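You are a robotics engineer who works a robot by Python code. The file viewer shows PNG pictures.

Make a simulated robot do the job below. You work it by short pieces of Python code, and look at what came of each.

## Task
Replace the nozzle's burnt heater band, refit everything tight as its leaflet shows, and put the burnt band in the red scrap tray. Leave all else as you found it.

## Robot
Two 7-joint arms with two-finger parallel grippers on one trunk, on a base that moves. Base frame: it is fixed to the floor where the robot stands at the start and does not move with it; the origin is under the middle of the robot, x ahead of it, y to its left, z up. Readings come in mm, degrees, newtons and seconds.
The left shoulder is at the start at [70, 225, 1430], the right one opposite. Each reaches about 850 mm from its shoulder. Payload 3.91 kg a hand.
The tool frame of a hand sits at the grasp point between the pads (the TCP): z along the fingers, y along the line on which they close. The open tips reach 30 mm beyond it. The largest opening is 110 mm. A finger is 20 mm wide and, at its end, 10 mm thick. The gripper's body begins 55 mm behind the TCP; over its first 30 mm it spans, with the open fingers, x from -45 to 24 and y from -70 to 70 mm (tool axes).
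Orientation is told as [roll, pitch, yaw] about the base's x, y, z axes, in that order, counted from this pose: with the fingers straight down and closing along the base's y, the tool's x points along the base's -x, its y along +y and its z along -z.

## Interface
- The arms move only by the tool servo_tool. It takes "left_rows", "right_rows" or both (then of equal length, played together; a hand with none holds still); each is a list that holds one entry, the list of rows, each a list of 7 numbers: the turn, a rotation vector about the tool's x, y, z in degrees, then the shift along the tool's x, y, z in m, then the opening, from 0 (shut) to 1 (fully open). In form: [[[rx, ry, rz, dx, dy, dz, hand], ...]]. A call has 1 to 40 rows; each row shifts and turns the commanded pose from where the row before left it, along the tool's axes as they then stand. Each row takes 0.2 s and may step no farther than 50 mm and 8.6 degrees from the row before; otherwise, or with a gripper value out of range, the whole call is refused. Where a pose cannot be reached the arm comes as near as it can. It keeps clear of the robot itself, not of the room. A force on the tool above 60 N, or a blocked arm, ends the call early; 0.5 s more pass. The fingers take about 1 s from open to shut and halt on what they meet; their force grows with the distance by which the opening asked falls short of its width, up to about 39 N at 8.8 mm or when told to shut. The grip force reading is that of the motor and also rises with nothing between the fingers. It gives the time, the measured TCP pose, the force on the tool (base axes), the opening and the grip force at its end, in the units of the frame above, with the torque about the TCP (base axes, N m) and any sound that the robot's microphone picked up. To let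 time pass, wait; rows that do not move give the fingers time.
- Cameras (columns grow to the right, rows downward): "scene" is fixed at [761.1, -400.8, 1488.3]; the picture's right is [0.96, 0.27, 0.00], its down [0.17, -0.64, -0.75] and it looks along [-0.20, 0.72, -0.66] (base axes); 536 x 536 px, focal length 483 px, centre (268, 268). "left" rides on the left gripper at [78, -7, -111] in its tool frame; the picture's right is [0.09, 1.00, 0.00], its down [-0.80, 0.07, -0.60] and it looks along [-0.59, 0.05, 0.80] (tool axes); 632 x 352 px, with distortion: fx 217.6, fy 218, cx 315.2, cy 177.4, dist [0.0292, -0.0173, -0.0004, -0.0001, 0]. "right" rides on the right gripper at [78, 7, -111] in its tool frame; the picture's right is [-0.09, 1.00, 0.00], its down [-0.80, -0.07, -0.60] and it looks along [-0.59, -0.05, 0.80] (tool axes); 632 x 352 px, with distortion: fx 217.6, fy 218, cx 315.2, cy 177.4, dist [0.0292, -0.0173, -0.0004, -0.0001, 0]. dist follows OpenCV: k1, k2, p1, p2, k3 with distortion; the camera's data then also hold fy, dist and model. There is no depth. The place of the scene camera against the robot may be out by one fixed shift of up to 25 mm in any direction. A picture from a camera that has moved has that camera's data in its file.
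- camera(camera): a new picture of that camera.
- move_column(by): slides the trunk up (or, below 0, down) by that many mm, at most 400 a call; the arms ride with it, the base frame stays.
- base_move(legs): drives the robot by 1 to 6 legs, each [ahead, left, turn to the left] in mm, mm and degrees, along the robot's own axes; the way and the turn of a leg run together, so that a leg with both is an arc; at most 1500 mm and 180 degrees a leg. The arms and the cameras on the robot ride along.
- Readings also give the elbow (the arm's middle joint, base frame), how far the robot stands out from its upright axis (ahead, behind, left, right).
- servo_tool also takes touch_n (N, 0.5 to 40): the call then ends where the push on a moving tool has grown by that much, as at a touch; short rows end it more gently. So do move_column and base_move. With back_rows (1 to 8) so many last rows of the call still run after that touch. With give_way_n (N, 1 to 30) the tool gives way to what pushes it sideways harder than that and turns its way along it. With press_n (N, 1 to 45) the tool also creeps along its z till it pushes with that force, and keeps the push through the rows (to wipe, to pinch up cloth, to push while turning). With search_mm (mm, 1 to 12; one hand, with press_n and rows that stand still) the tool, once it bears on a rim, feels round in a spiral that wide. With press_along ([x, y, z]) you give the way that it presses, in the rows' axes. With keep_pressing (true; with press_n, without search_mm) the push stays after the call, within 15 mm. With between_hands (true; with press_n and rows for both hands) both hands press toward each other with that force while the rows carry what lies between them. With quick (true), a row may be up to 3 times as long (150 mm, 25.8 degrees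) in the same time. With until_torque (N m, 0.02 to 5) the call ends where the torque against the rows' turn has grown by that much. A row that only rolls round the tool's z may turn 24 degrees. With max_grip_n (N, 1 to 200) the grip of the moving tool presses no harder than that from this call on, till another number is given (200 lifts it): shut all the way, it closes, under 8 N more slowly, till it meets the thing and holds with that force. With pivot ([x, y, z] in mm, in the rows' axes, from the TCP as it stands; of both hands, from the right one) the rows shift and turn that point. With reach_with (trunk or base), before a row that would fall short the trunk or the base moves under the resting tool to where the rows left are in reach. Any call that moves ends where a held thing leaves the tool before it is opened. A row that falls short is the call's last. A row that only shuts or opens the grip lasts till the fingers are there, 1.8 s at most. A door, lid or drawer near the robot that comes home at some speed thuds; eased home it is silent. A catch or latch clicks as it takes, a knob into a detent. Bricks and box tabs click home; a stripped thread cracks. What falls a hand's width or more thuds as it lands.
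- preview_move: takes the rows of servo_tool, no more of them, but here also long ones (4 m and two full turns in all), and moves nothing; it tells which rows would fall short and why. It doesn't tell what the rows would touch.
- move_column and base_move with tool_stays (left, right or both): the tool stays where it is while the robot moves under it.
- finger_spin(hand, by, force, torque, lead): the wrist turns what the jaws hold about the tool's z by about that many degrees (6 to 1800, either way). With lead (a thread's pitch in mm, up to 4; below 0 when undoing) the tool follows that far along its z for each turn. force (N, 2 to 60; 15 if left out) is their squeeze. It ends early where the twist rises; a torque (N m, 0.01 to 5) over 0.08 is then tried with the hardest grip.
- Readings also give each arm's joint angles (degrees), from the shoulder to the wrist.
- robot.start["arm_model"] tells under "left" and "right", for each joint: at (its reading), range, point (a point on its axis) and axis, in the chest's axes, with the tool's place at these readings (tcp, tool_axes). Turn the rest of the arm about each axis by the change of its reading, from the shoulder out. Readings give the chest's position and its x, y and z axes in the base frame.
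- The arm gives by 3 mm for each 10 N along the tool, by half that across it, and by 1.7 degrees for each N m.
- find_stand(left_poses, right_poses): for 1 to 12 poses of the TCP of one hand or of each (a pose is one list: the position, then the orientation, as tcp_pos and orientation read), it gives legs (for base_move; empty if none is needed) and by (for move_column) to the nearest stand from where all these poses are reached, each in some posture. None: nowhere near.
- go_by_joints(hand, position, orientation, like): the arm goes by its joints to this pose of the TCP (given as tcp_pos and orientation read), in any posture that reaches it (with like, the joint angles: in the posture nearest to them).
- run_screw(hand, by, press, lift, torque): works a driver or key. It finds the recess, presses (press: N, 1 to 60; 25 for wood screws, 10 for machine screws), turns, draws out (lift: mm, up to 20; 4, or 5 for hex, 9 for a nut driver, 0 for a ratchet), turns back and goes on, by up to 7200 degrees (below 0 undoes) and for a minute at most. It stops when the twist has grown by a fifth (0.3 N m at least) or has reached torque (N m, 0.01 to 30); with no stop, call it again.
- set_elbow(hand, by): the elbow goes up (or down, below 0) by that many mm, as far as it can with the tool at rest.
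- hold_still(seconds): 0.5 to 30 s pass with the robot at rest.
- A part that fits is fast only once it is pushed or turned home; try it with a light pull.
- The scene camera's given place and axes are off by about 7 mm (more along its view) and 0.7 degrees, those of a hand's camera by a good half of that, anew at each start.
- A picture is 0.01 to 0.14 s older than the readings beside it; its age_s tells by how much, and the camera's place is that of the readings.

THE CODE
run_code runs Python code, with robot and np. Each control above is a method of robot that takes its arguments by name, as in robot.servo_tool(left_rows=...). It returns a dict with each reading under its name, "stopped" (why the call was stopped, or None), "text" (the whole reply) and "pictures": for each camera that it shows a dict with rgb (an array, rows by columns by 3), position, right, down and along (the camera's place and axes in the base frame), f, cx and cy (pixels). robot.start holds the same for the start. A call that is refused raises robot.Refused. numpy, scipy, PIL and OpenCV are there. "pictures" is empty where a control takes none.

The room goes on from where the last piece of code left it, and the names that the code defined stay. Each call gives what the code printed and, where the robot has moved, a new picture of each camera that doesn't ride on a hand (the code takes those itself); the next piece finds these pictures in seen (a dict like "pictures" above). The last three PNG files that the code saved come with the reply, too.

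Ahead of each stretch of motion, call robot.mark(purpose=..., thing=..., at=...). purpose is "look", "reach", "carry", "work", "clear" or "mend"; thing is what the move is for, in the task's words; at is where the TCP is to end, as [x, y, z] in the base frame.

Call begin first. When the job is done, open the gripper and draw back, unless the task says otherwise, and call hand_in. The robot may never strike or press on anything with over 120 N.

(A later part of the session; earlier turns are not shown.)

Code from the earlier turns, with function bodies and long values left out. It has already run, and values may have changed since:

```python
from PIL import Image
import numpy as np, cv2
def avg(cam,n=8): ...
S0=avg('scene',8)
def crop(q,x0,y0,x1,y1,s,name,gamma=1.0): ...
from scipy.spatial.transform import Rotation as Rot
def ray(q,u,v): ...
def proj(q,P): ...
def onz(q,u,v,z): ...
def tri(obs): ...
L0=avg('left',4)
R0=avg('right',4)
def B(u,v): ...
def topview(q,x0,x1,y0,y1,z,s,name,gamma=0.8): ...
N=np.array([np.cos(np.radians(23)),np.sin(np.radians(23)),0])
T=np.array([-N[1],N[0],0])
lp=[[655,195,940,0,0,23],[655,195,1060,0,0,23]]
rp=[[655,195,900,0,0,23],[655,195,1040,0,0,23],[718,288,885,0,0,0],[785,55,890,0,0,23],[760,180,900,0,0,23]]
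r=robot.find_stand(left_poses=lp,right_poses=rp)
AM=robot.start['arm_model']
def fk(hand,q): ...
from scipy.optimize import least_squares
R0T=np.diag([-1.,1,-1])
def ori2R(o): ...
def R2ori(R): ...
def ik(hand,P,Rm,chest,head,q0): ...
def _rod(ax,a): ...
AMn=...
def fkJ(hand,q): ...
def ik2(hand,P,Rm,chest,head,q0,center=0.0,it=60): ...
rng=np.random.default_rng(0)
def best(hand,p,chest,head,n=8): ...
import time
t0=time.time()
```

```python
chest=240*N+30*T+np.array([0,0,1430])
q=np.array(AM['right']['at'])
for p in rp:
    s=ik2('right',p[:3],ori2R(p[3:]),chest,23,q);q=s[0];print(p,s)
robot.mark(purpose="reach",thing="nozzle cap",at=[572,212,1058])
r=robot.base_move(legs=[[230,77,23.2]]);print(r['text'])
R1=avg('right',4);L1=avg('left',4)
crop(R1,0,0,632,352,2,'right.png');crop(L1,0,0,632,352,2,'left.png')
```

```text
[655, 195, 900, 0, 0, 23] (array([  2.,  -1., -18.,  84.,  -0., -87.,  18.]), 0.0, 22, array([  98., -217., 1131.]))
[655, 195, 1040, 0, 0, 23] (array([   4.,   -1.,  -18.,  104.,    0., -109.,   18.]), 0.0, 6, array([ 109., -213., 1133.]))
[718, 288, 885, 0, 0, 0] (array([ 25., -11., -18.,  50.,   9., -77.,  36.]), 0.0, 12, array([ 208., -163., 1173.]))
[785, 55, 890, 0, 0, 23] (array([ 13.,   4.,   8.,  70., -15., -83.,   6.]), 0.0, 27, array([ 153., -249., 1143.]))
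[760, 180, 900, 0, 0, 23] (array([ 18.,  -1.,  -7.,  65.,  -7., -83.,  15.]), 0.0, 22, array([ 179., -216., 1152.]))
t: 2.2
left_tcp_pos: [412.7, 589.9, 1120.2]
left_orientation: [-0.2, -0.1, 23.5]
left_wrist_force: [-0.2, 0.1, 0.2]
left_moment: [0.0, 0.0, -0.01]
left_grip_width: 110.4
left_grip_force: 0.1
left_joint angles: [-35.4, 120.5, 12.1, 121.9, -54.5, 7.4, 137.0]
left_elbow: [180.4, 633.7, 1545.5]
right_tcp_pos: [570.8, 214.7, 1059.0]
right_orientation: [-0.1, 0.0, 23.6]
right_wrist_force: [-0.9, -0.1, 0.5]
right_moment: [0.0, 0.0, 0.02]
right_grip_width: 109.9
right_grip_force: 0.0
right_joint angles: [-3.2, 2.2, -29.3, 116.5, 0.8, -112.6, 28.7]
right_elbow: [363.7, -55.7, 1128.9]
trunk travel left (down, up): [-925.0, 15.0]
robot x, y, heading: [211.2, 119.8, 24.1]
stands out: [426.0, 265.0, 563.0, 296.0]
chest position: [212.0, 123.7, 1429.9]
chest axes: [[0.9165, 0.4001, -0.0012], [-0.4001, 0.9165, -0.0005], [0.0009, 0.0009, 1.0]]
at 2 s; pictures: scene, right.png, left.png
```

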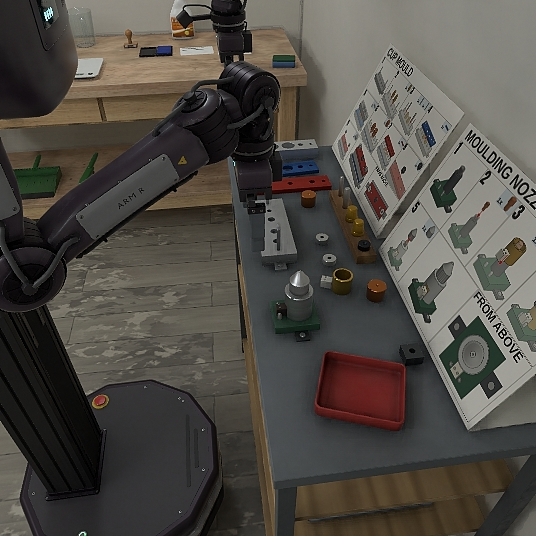

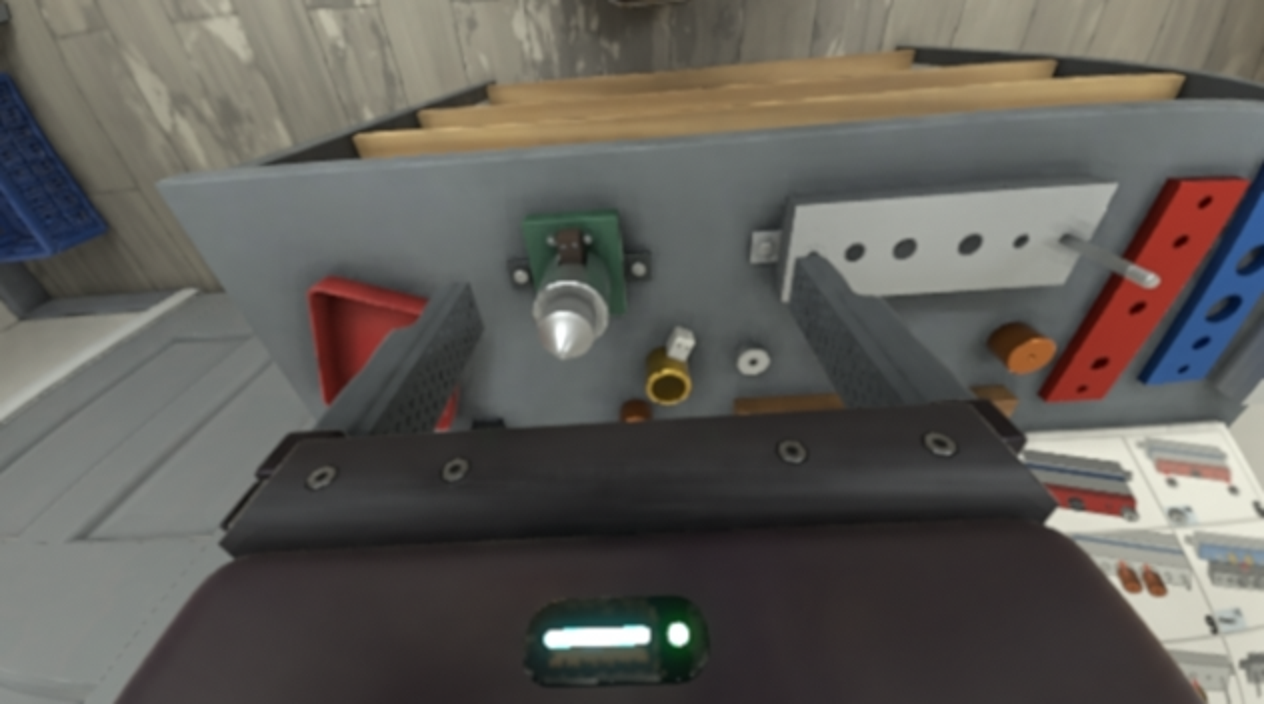

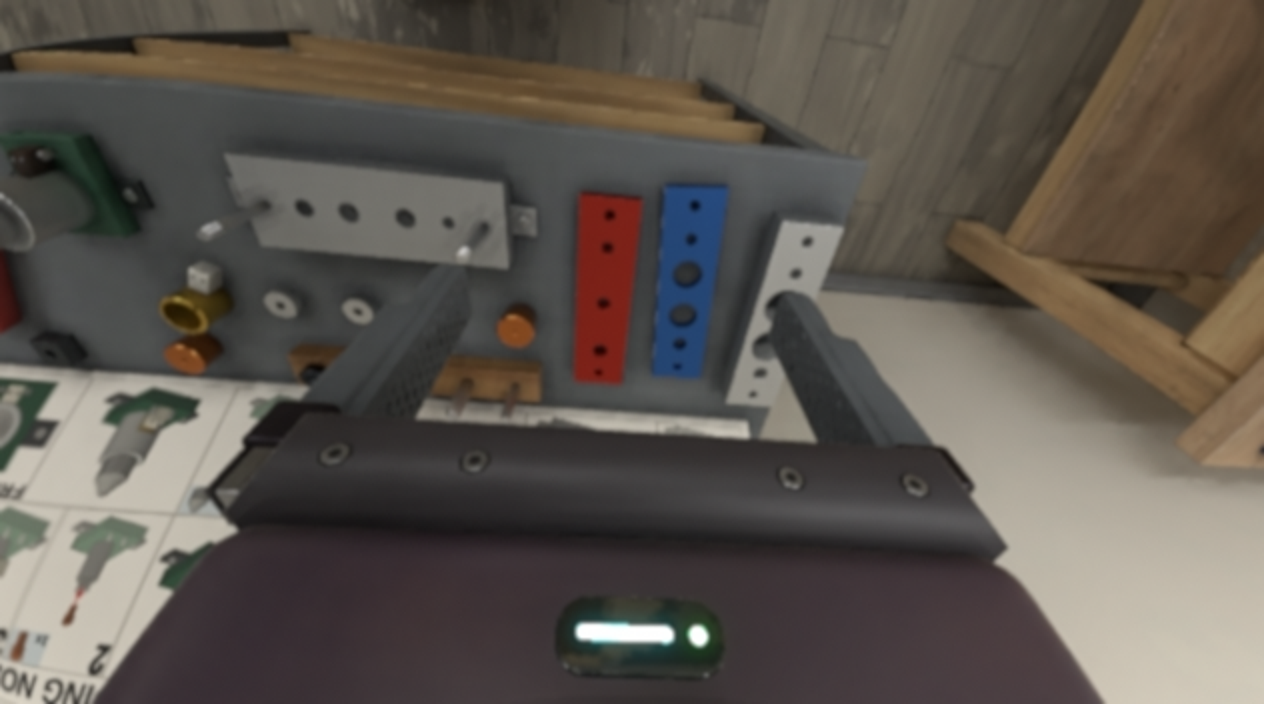

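```python
import inspect
def zoom(q,x0,y0,x1,y1,s,name,gamma=0.8,pts=None,grid=10,lines=None):
    a=q['rgb']; a=(255*(a/255.)**gamma).astype(np.uint8)
    im=cv2.resize(a[y0:y1,x0:x1],None,fx=s,fy=s,interpolation=cv2.INTER_CUBIC).copy()
    tf=lambda u,v:((u-x0+0.5)*s-0.5,(v-y0+0.5)*s-0.5)
    if grid:
        for u in range(-(-x0//grid)*grid,x1,grid):
            c=int(round(tf(u,0)[0]));cv2.line(im,(c,0),(c,8),(255,255,0),1);cv2.putText(im,str(u),(c-12,22),0,0.42,(255,255,0),1)
        for v in range(-(-y0//grid)*grid,y1,grid):
            c=int(round(tf(0,v)[1]));cv2.line(im,(0,c),(8,c),(255,255,0),1);cv2.putText(im,str(v),(10,c+4),0,0.42,(255,255,0),1)
    if pts is not None:
        for u,v in pts:
            c=tf(u,v);cv2.drawMarker(im,(int(round(c[0])),int(round(c[1]))),(255,0,255),cv2.MARKER_CROSS,9,1)
    if lines is not None:
        for L in lines:
            for u,v in L:
                c=tf(u,v)
                if abs(c[0])<1e4 and abs(c[1])<1e4: cv2.circle(im,(int(round(c[0])),int(round(c[1]))),1,(0,255,255),-1)
    Image.fromarray(im).save(name)
def Z(x0,y0,s): return lambda u,v:(x0+(u+0.5)/s-0.5,y0+(v+0.5)/s-0.5)
S1=avg('scene',4)
st1=r
zoom(R1,220,95,420,215,7,'a.png')
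zoom(L1,0,55,200,200,7,'b.png')
zoom(S1,255,220,405,350,9,'c.png',0.7)
```

```text
at 2 s; pictures: a.png, b.png, c.png
```

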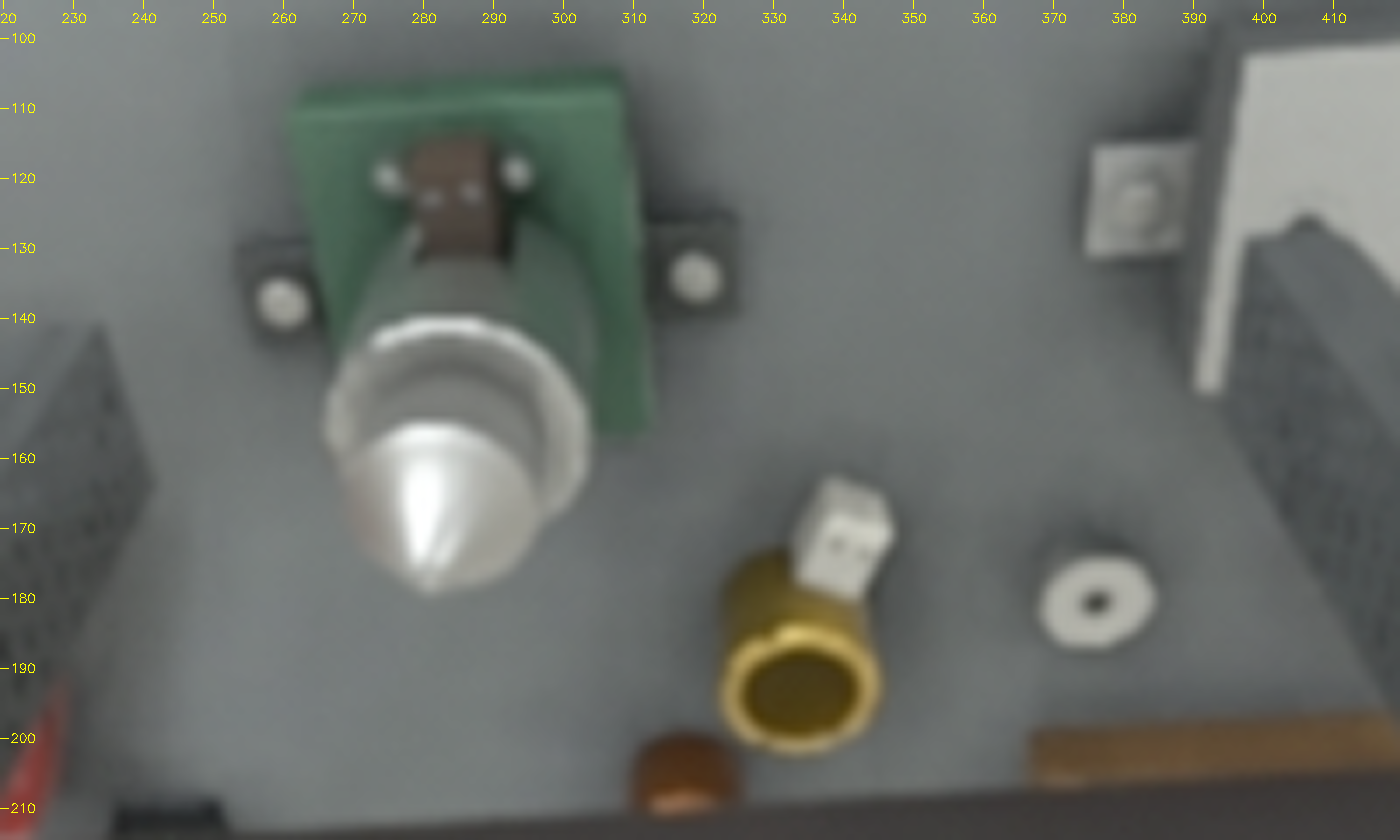

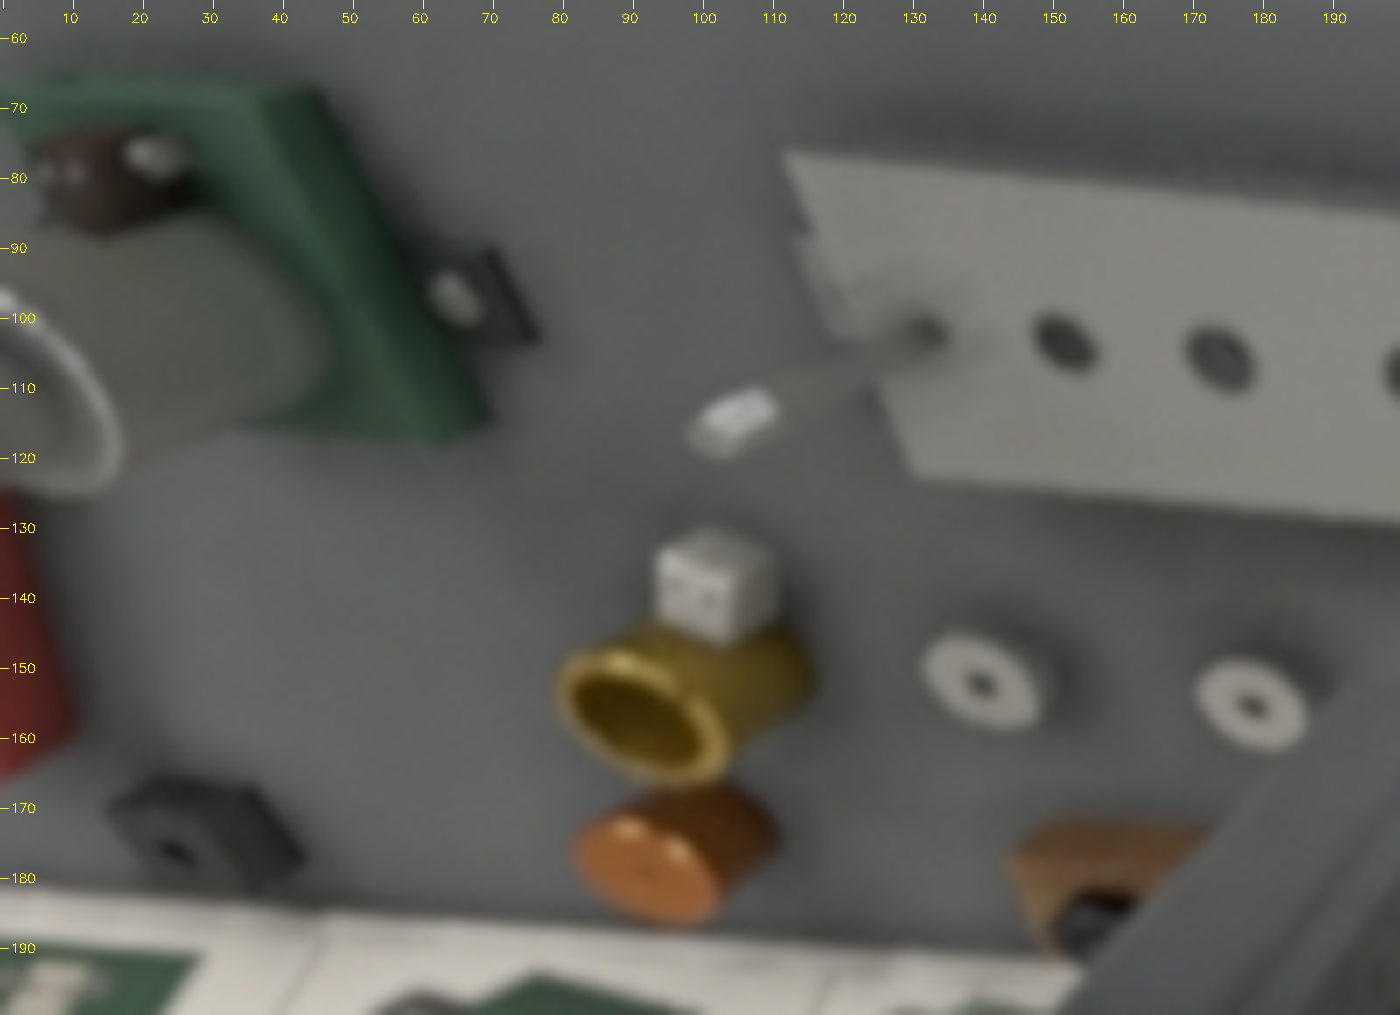

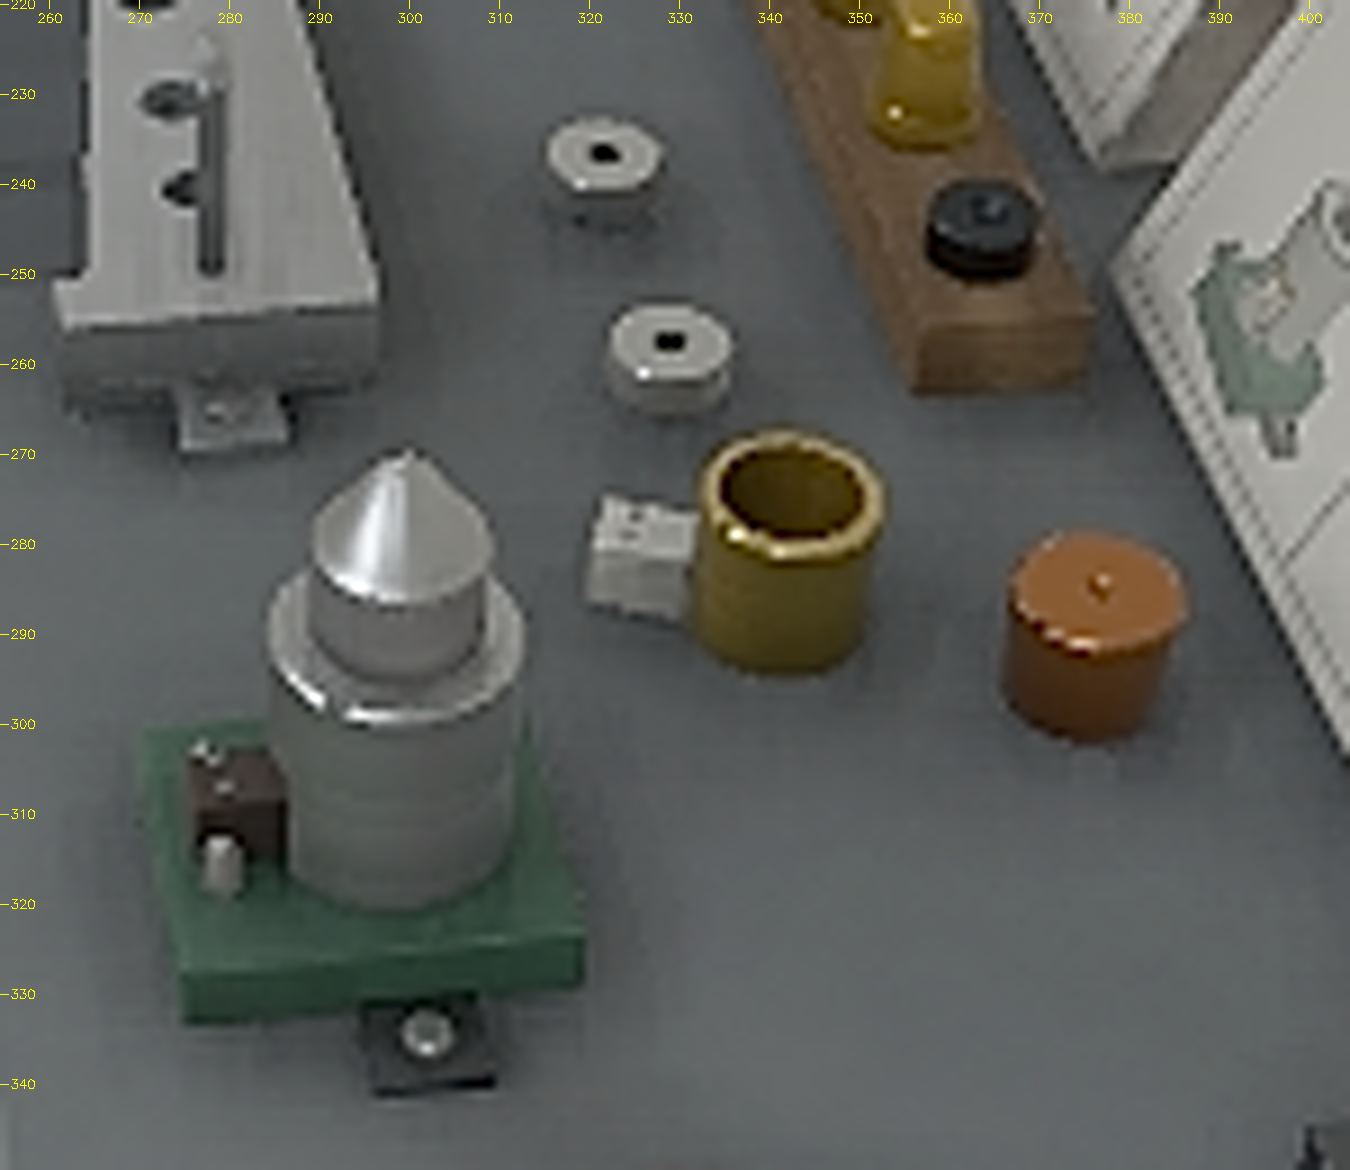

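```python
def blob(q,u,v,dark=True,rad=3):
    g=q['rgb'].astype(float).max(2) if dark else q['rgb'].astype(float).mean(2)
    for _ in range(3):
        U,V=int(round(u)),int(round(v))
        w=g[V-rad:V+rad+1,U-rad:U+rad+1]
        if w.shape!=(2*rad+1,2*rad+1):return u,v
        if dark:
            bg=np.percentile(w,75);a=np.clip(bg-w-0.35*(bg-w.min()),0,None)
        else:
            bg=np.percentile(w,25);a=np.clip(w-bg-0.35*(w.max()-bg),0,None)
        yy,xx=np.mgrid[-rad:rad+1,-rad:rad+1]
        u=U+(a*xx).sum()/a.sum();v=V+(a*yy).sum()/a.sum()
    return u,v
views={'S0':('scene',S0),'L0':('left',L0),'L1':('left',L1),'R0':('right',R0),'R1':('right',R1)}
raw={'S0':(3,dict(nn=(988,774),nf=(966,711),h3=(814,657),h4=(807,632),r1=(768,558),r3=(870,549),r4=(936,545),r5=(971,543),b1=(742,518),b2=(776,514),b5=(901,499),b6=(931,497),g1=(748,444),g2=(780,442),g5=(901,434),g6=(930,431),bk=(1236,1052))),
'R1':(2,dict(nn=(753,361),h1=(854,252),h2=(904,248),h3=(970,244),h4=(1021,241),r1=(1205,202),r2=(1181,241),r3=(1137,308),r4=(1100,363),r5=(1082,389),b5=(1201,343),b6=(1184,369))),
'L1':(2,dict(h1=(304,208),h2=(349,212),h3=(405,218),h4=(448,222),r1=(609,215),r2=(607,247),r3=(603,303),r4=(600,350),r5=(599,372),b1=(695,205),b2=(691,239),b5=(680,344),b6=(677,366),g1=(807,241),g2=(795,273),g5=(760,373),g6=(752,394),nn=(280,305),nf=(357,311),bk=(50,353))),
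'L0':(2,dict(h1=(641,366),h2=(674,358),h3=(716,347),h4=(751,338),r1=(888,281),r2=(887,307),r3=(885,352),b1=(973,243),b2=(971,271),b5=(966,361),b6=(965,381),g1=(1111,234),g2=(1101,265),g5=(1068,364),g6=(1061,385),nf=(675,424))),
'R0':(2,dict(h1=(1162,375),h2=(1207,360),nn=(1067,456),nf=(1146,433)))}
OBS=[]
for vn,(s,d) in raw.items():
    for k,(u,v) in d.items():
        u0,v0=(u+.5)/s-.5,(v+.5)/s-.5
        rad=2 if k in('nn','nf','r5','b6','g6','bk') else (5 if k in('h2','h3','h1') and vn!='S0' else 3)
        u1,v1=blob(views[vn][1],u0,v0,True,rad)
        if np.hypot(u1-u0,v1-v0)>1: print('far',vn,k,u1-u0,v1-v0);u1,v1=u0,v0
        OBS.append((vn,k,u1,v1))
OBS+=[('S0','lugR',302,334.3),('R1','lugR',260,137.8),('R1','lugL',318.8,134.2),('L1','lugL',64.5,97),('L0','lugL',257.8,197.8),
 ('S0','band',342.5,274.4),('R1','band',333.8,193.2),('L1','band',91.3,157.4)]
CAL={'scene':np.zeros(6),'left':np.zeros(6),'right':np.zeros(6)}
def cal(cam,q,c=None):
    c=CAL[cam] if c is None else c
    M=np.stack([q['right'],q['down'],q['along']],1)
    u,_,vt=np.linalg.svd(M);M=u@vt
    M2=M@Rot.from_rotvec(np.radians(c[3:6])).as_matrix()
    o=dict(q);o['position']=q['position']+M@c[:3];o['right'],o['down'],o['along']=M2.T;return o
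def BA(extra=None,verbose=True):
    global PT
    names=sorted({o[1] for o in OBS if sum(1 for p in OBS if p[1]==o[1])>1})
    P0=np.array([tri([(cal(*views[o[0]]),o[2],o[3]) for o in OBS if o[1]==n])[0] for n in names])
    ob={vn:[o for o in OBS if o[0]==vn and o[1] in names] for vn in views}
    sig=np.r_[[7,7,10,.6,.6,.6],[2.5,2.5,2.5,.35,.35,.35],[2.5,2.5,2.5,.35,.35,.35]]
    def f(x):
        C=dict(zip(('scene','left','right'),x[:18].reshape(3,6)));P=x[18:].reshape(-1,3);res=[]
        for vn,os_ in ob.items():
            if not os_:continue
            cam,q=views[vn]
            res.append(((proj(cal(cam,q,C[cam]),P[[names.index(o[1]) for o in os_]])-np.array([o[2:4] for o in os_]))/0.3).ravel())
        res.append(x[:18]/sig)
        if extra:res.append(extra(C,dict(zip(names,P))))
        return np.concatenate(res)
    s=least_squares(f,np.r_[CAL['scene'],CAL['left'],CAL['right'],P0.ravel()],loss='soft_l1',f_scale=2)
    for i,k in enumerate(('scene','left','right')):CAL[k]=s.x[6*i:6*i+6]
    PT=dict(zip(names,s.x[18:].reshape(-1,3)))
    sd=np.sqrt(np.diag(np.linalg.inv(s.jac.T@s.jac)))
    print('rms px',np.sqrt(np.mean(s.fun**2))*0.3);print(CAL,sd[:18])
    if verbose:
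        for i,n in enumerate(names):print(n,PT[n],sd[18+3*i:21+3*i])
    for o in OBS:
        if o[1] in PT:
            e=proj(cal(*views[o[0]]),PT[o[1]])[0]-o[2:4]
            if np.hypot(*e)>0.8:print('  big',o[:2],e)
BA()
zoom(R1,130,110,520,290,4,'a.png')
```

```text
far R0 nn 0.859249329758768 1.1829758713136869
far R0 nf 1.4463882618509842 1.3873212942061741
rms px 0.1560196291032137
{'scene': array([ 5.15, -5.32,  0.34,  0.51, -0.16,  0.13]), 'left': array([ 0.62, -0.71, -4.17,  0.26,  0.54,  0.15]), 'right': array([-3.29, -2.44,  1.74, -0.42,  0.31, -0.12])} [4.05 3.48 5.32 0.16 0.21 0.24 1.42 1.84 2.   0.19 0.11 0.12 2.14 2.01 2.17 0.26 0.14 0.13]
b1 [416.41 656.45 863.51] [2.05 1.66 2.75]
b2 [442.28 670.19 863.12] [2.15 1.74 2.75]
b5 [541.68 721.85 863.46] [2.47 2.03 2.68]
b6 [567.17 734.62 864.14] [2.56 2.12 2.69]
band [717.45 298.43 886.47] [3.05 2.34 2.58]
bk [854.93 160.05 869.45] [3.65 2.88 2.79]
g1 [392.41 750.26 883.12] [1.98 1.92 2.84]
g2 [419.2  761.52 883.28] [2.09 2.   2.83]
g5 [522.13 804.77 883.58] [2.49 2.3  2.83]
g6 [548.45 815.53 884.1 ] [2.59 2.38 2.84]
h1 [566.02 379.56 877.38] [2.51 1.9  2.51]
h2 [552.54 410.89 877.27] [2.46 1.85 2.52]
h3 [535.49 451.22 877.27] [2.39 1.78 2.5 ]
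h4 [522.49 482.8  877.18] [2.34 1.74 2.5 ]
lugL [634.93 242.9  858.77] [2.9  2.25 2.74]
lugR [671.29 157.9  857.09] [3.02 2.54 2.6 ]
nf [654.55 428.68 867.19] [2.83 2.08 2.61]
nn [681.64 364.63 867.29] [2.92 2.19 2.59]
r1 [457.55 597.57 864.16] [2.16 1.64 2.59]
r2 [484.12 608.82 864.34] [2.25 1.71 2.6 ]
r3 [535.76 630.54 864.92] [2.41 1.86 2.6 ]
r4 [586.86 652.43 865.29] [2.6  2.03 2.64]
r5 [613.96 664.   865.24] [2.69 2.12 2.66]
  big ('R0', 'nf') [0.15 0.85]
at 2 s; pictures: a.png
```

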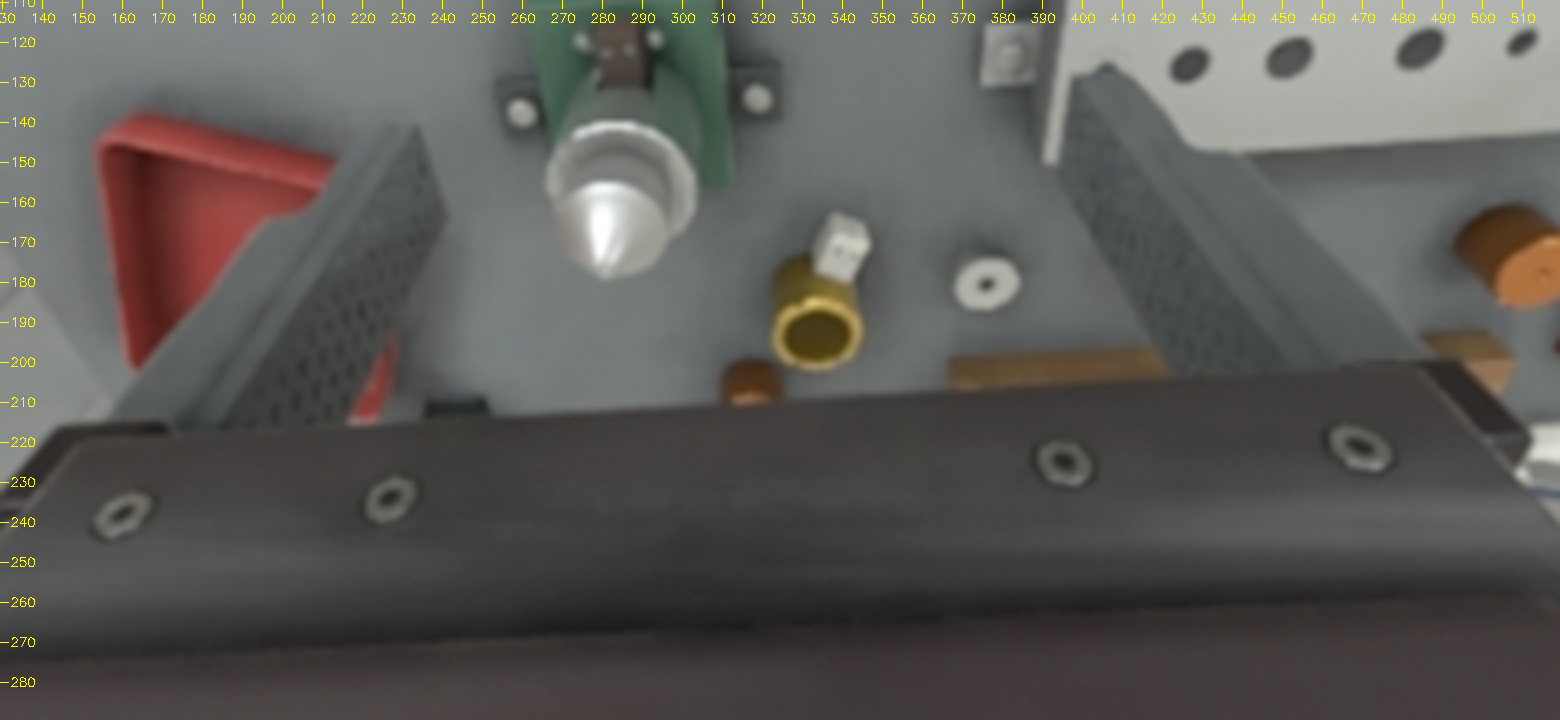

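```python
def toolview(cam,q,st):
    Rm=ori2R(st[cam+'_orientation']);p=np.array(st[cam+'_tcp_pos'])
    o=dict(q);o['position']=Rm.T@(q['position']-p)
    for k in('right','down','along'):o[k]=Rm.T@q[k]
    return o
TR=toolview('right',R1,st1);TL=toolview('left',L1,st1)
print(TR['position'],TL['position'],toolview('right',R0,robot.start)['position'],toolview('left',L0,robot.start)['position'])
tips=[[sx*10,sy*55,30] for sy in(-1,1) for sx in(1,-1)]
print(proj(cal('right',TR),tips),proj(TR,tips));print(proj(cal('left',TL),tips),proj(TL,tips))
def pair(q,qq,T_,cam,name):
    zoom(q,200,120,260,180,12,'t1.png',0.7,pts=proj(cal(cam,T_),tips))
    zoom(q,375,115,435,175,12,'t2.png',0.7,pts=proj(cal(cam,T_),tips))
    zoom(qq,200,120,260,180,12,'t3.png',0.7)
    zoom(qq,375,115,435,175,12,'t4.png',0.7)
    a=[np.array(Image.open(f't{i}.png')) for i in(1,2,3,4)]
    Image.fromarray(np.vstack([np.hstack(a[:2]),np.hstack(a[2:])])).save(name)
pair(R1,R0,TR,'right','a.png');pair(L1,L0,TL,'left','b.png')
```

```text
[  77.51    9.23 -111.32] [  76.87   -8.09 -109.51] [  78.49    7.5  -110.96] [  78.2    -7.49 -110.79]
[[236.68 143.08]
 [244.59 166.48]
 [394.17 130.85]
 [390.47 155.94]] [[234.3  141.88]
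 [242.35 165.17]
 [389.61 129.26]
 [386.48 154.29]]
[[236.19 132.79]
 [239.46 157.38]
 [389.23 144.94]
 [381.74 167.65]] [[237.31 129.38]
 [240.71 154.74]
 [394.64 142.1 ]
 [386.59 165.61]]
at 2 s; pictures: t3.png, t4.png, b.png
```

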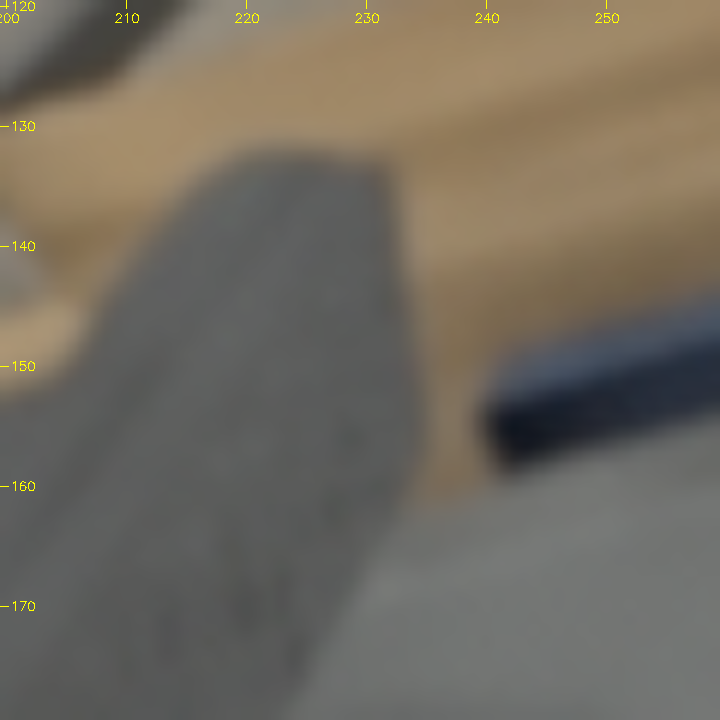

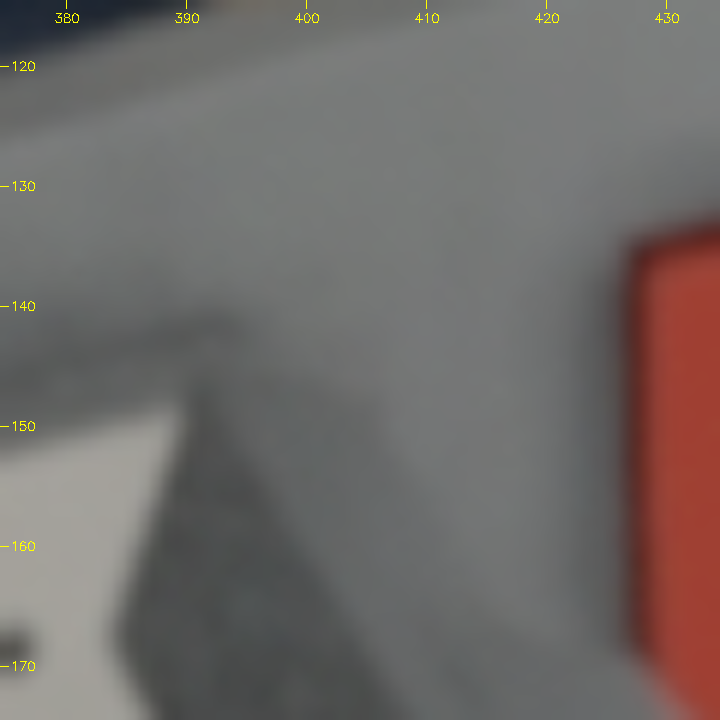

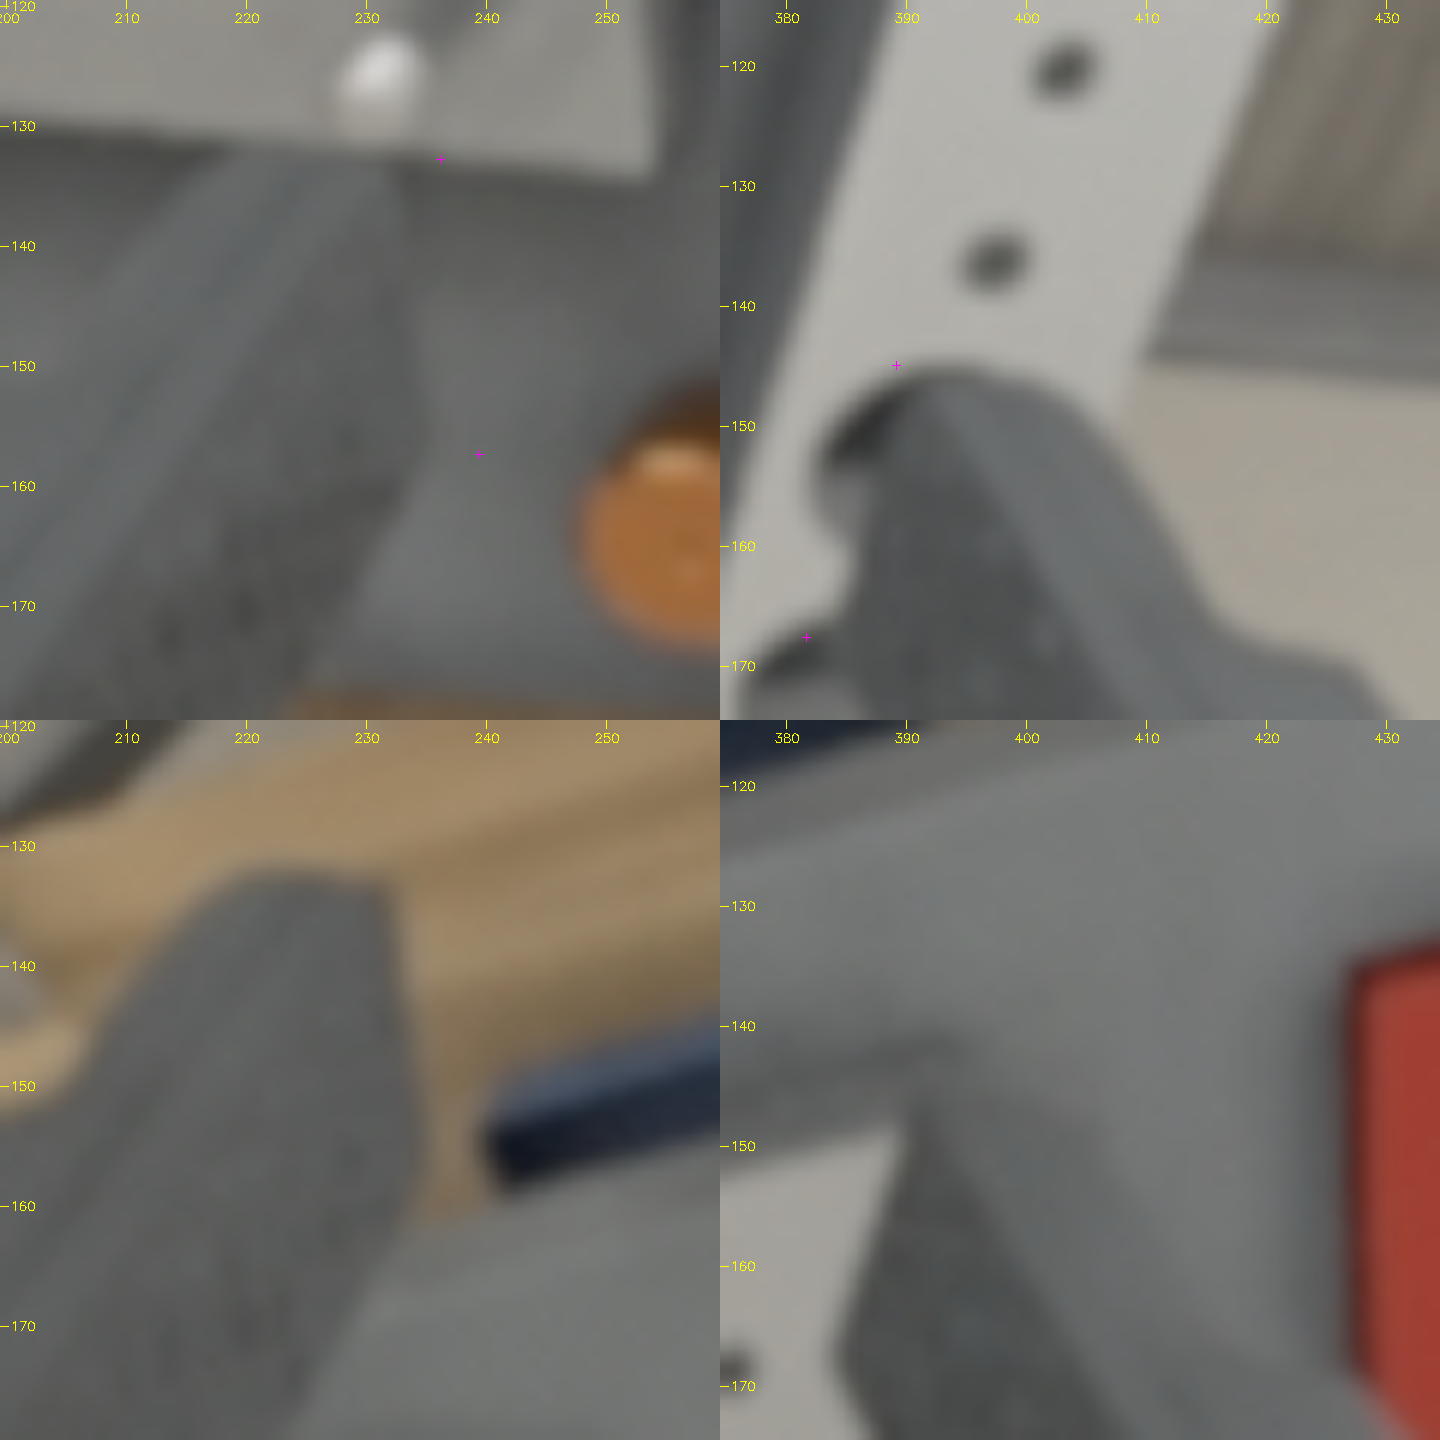

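```python
def avg(cam,n=4):
    ims=[]
    for i in range(n):
        r=robot.camera(camera=cam);q=r['pictures'][cam];ims.append(q['rgb'].astype(float))
    q=dict(q);q['rgb']=np.clip(np.mean(ims,0),0,255).astype(np.uint8);q['st']={k:v for k,v in r.items() if k!='pictures'}
    return q
r=robot.camera(camera='right');print(r['text']);print(r.keys())
R1b=avg('right');L1b=avg('left')
print(R1b['position'],R1['position'],L1b['position'],L1['position'])
pair(R1,R0,TR,'right','t.png');Image.open('t.png').save('a.png')
zoom(R1,140,205,490,255,4,'t1.png',0.6);zoom(L1,140,205,490,255,4,'t2.png',0.6)
Image.fromarray(np.vstack([np.array(Image.open(f't{i}.png')) for i in(1,2)])).save('b.png')
Image.open('a.png').save('c.png')
```

```text
taken
dict_keys(['stopped', 'text', 'taken', 'pictures'])
[ 496.   192.3 1170.3] [ 496.   192.3 1170.3] [ 345.1  552.1 1229.6] [ 345.1  552.1 1229.6]
at 2 s; pictures: t2.png, b.png, c.png
```

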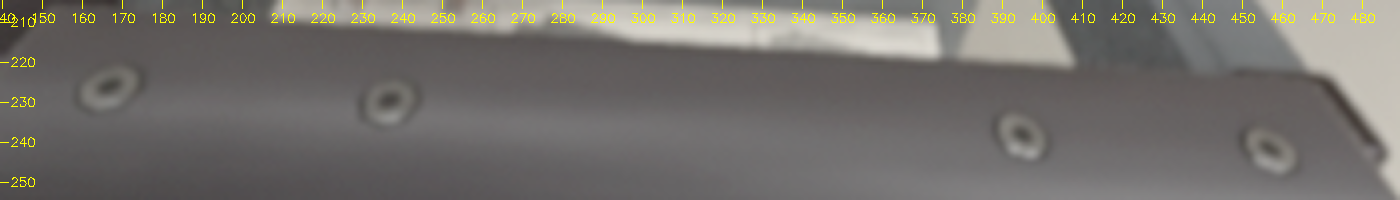

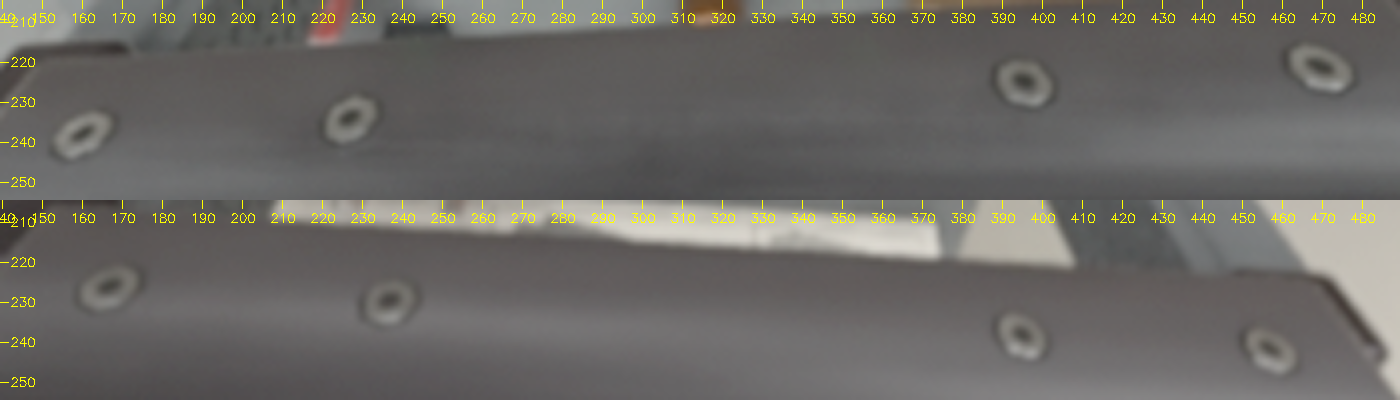

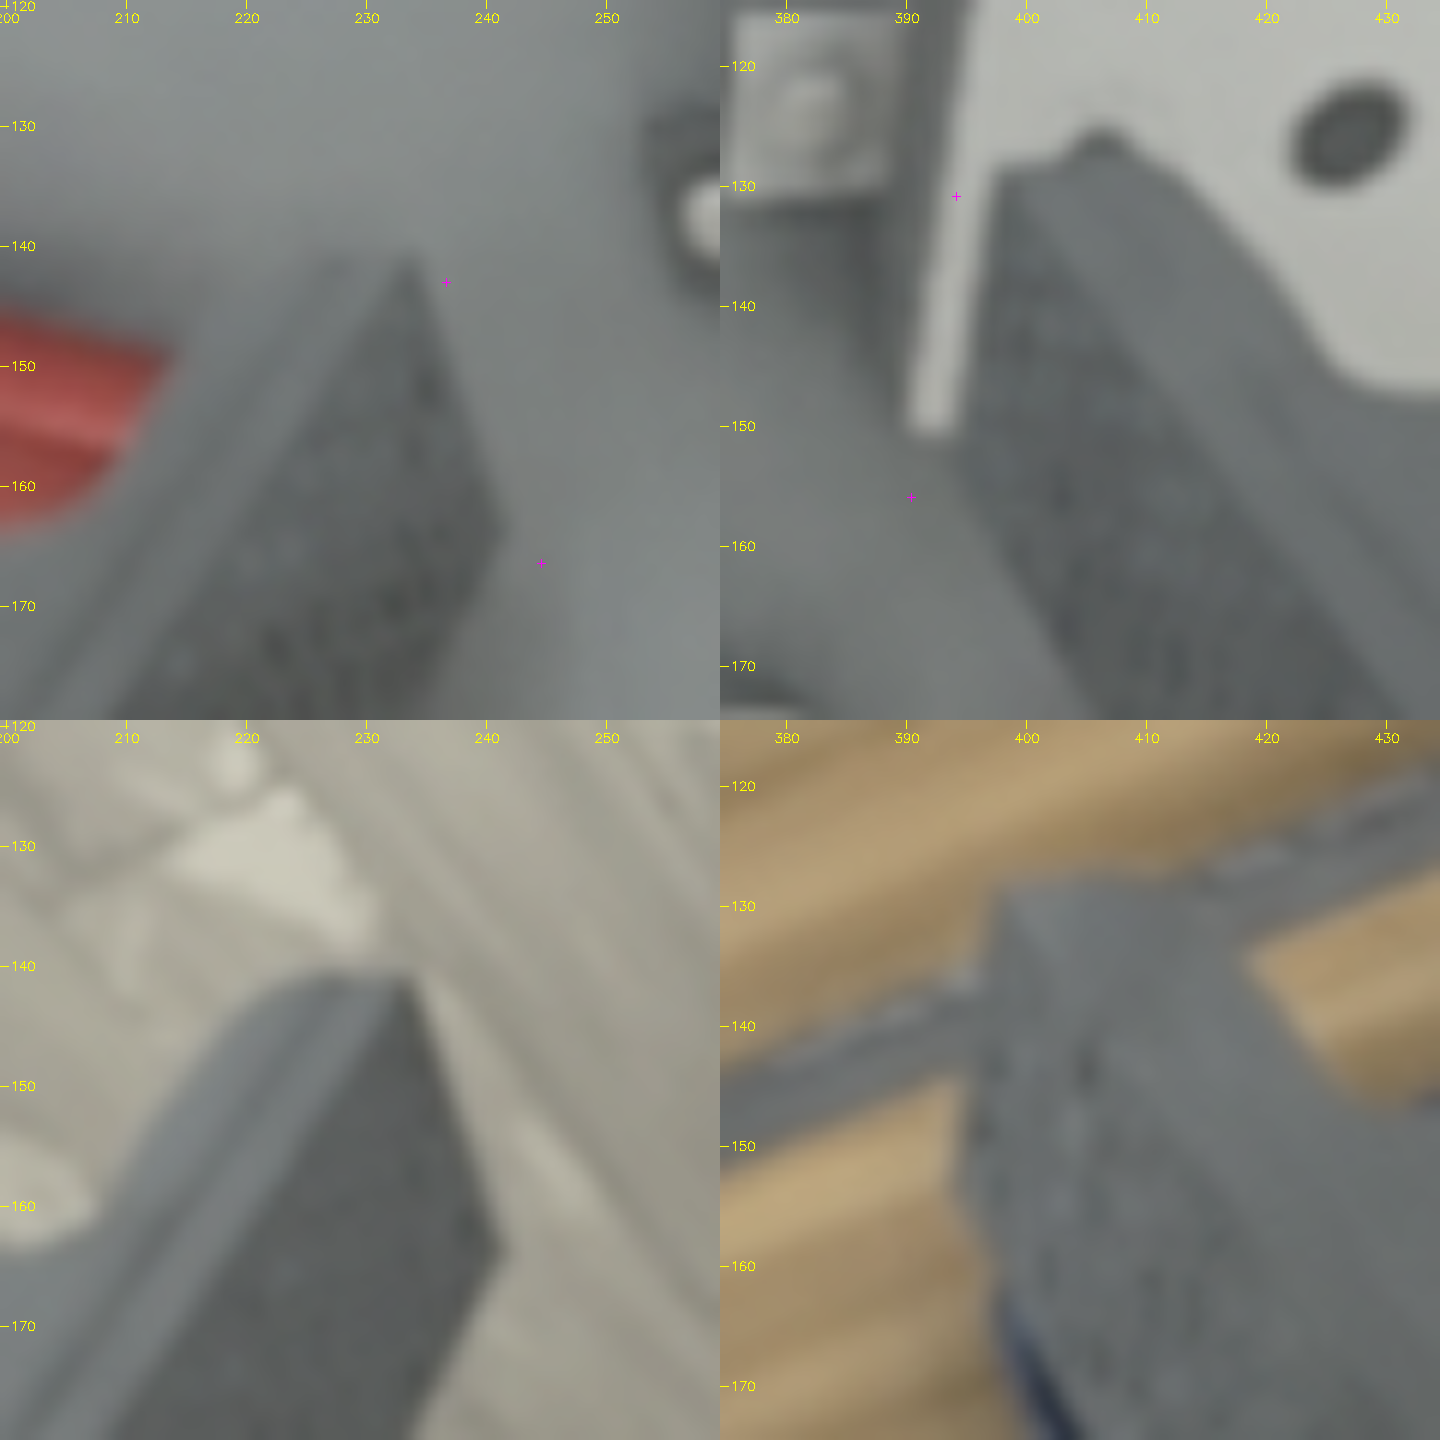

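```python
TR=toolview('right',R0,robot.start);TL=toolview('left',L0,robot.start)
for k in('position','right','down','along'):
    m=(TR[k]+TL[k]*np.array([1,-1,1])*(-1 if k=='right' else 1))/2;print(k,TR[k],TL[k])
    TR[k]=m;TL[k]=m*np.array([1,-1,1])*(-1 if k=='right' else 1)
TV={'right':TR,'left':TL}
tipobs={'right':np.array([(234.2,140.6),(242.2,163.8),(397.3,128.3),(393.6,153)]),'left':np.array([(232.3,132.6),(235.4,156.8),(390.6,145.3),(383.7,167.5)])}
scr={'right':np.array([blob(R1,*p,True,2) for p in[(160,238),(227,234.2),(395.4,225),(469.5,221.5)]]),'left':np.array([blob(L1,*p,True,2) for p in[(166.6,226.3),(236.7,229.8),(395,238),(457,241.8)]])}
print(scr)
G=np.array([10,56,30,24,25,47,-60.])
def BA(verbose=True):
    global PT,G
    names=sorted({o[1] for o in OBS if sum(1 for p in OBS if p[1]==o[1])>1})
    P0=np.array([tri([(cal(*views[o[0]]),o[2],o[3]) for o in OBS if o[1]==n])[0] for n in names])
    ob={vn:[o for o in OBS if o[0]==vn and o[1] in names] for vn in views}
    sig=np.r_[[7,7,10,.6,.6,.6],[2.5,2.5,2.5,.35,.35,.35],[2.5,2.5,2.5,.35,.35,.35]]
    def f(x):
        C=dict(zip(('scene','left','right'),x[:18].reshape(3,6)));g=x[18:25];P=x[25:].reshape(-1,3);res=[]
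        for vn,os_ in ob.items():
            if not os_:continue
            cam,q=views[vn]
            res.append(((proj(cal(cam,q,C[cam]),P[[names.index(o[1]) for o in os_]])-np.array([o[2:4] for o in os_]))/0.3).ravel())
        res.append(x[:18]/sig)
        for h in('left','right'):
            v=cal(h,TV[h],C[h])
            res.append(((proj(v,[[sx*g[0],sy*g[1],g[2]] for sy in(-1,1) for sx in(1,-1)])-tipobs[h])/0.5).ravel())
            res.append(((proj(v,[[g[3],y,g[6]] for y in(-g[5],-g[4],g[4],g[5])])-scr[h])/0.5).ravel())
        res.append((g-[10,55.5,30,24,25,47,-55])/[1,1,1,10,20,20,10])
        return np.concatenate(res)
    s=least_squares(f,np.r_[CAL['scene'],CAL['left'],CAL['right'],G,P0.ravel()],loss='soft_l1',f_scale=2)
    for i,k in enumerate(('scene','left','right')):CAL[k]=s.x[6*i:6*i+6]
    G=s.x[18:25];PT=dict(zip(names,s.x[25:].reshape(-1,3)))
    sd=np.sqrt(np.diag(np.linalg.inv(s.jac.T@s.jac)))
    print('rms px',np.sqrt(np.mean(s.fun**2))*0.3);print(CAL,sd[:18],G);print(s.fun[-39:-7]*0.5)
    for i,n in enumerate(names):
        if verbose is True or n in verbose:print(n,PT[n],sd[25+3*i:28+3*i])
    for o in OBS:
        if o[1] in PT:
            e=proj(cal(*views[o[0]]),PT[o[1]])[0]-o[2:4]
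            if np.hypot(*e)>0.8:print('  big',o[:2],e)
BA()
```

```text
position [  78.49    7.5  -110.96] [  78.2    -7.49 -110.79]
right [-0.09  1.    0.  ] [ 0.09  1.   -0.  ]
down [-0.8  -0.07 -0.6 ] [-0.8   0.07 -0.59]
along [-0.59 -0.05  0.8 ] [-0.59  0.05  0.8 ]
{'right': array([[160.25, 237.95],
       [226.91, 233.96],
       [395.59, 224.85],
       [469.75, 221.14]]), 'left': array([[166.96, 226.  ],
       [236.91, 229.51],
       [395.14, 238.07],
       [456.97, 241.56]])}
rms px 0.18317089772897366
{'scene': array([ 9.43, -7.43, -1.94,  0.49, -0.4 ,  0.15]), 'left': array([ 0.8 , -0.96, -4.54,  0.14,  0.73,  0.07]), 'right': array([-1.38,  1.2 , -0.01, -0.08,  0.27, -0.26])} [3.36 2.89 3.68 0.14 0.18 0.18 0.22 0.69 1.57 0.13 0.06 0.04 0.17 0.7  1.54 0.17 0.05 0.05] [  9.94  57.91  30.69  24.06  26.44  48.18 -66.51]
[-0.34  0.3   0.04  0.13 -0.25  0.35 -0.79  0.25 -0.21  0.15  0.25  0.02  0.21 -0.31 -0.09 -0.36  0.14 -0.23 -0.05 -0.25  0.25 -0.14  0.06  0.03
  0.02 -0.03  0.04  0.14  0.1   0.15 -0.07  0.16]
b1 [415.56 657.08 865.46] [0.77 0.81 1.91]
b2 [441.34 670.91 865.02] [0.8  0.86 1.92]
b5 [540.63 723.16 864.91] [0.86 1.01 1.87]
b6 [566.16 736.13 865.42] [0.9  1.07 1.9 ]
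band [717.94 300.73 886.91] [1.23 0.65 1.97]
bk [856.12 162.63 869.21] [1.68 0.9  2.22]
g1 [391.31 750.41 885.24] [0.7  1.12 1.94]
g2 [418.01 761.83 885.35] [0.74 1.16 1.95]
g5 [520.78 805.79 885.37] [0.95 1.34 1.99]
g6 [547.11 816.74 885.82] [0.99 1.37 2.01]
h1 [565.82 381.65 878.46] [0.95 0.56 1.8 ]
h2 [552.2  412.86 878.51] [0.92 0.56 1.79]
h3 [534.93 453.04 878.84] [0.86 0.58 1.76]
h4 [521.82 484.45 878.92] [0.84 0.58 1.75]
lugL [635.8  244.82 858.62] [1.2  0.55 2.  ]
lugR [671.9  159.2  858.24] [1.26 0.55 2.1 ]
nf [654.44 430.7  867.91] [1.11 0.69 1.94]
nn [681.75 366.86 867.81] [1.13 0.67 1.94]
r1 [456.63 598.45 866.39] [0.78 0.67 1.76]
r2 [483.17 609.79 866.45] [0.81 0.73 1.79]
r3 [534.82 631.8  866.6 ] [0.85 0.81 1.81]
r4 [585.95 653.91 866.62] [0.92 0.96 1.89]
r5 [613.08 665.59 866.4 ] [0.96 1.01 1.93]
  big ('R0', 'nf') [0.19 1.01]
at 2 s; pictures: none, as the robot has not moved
```

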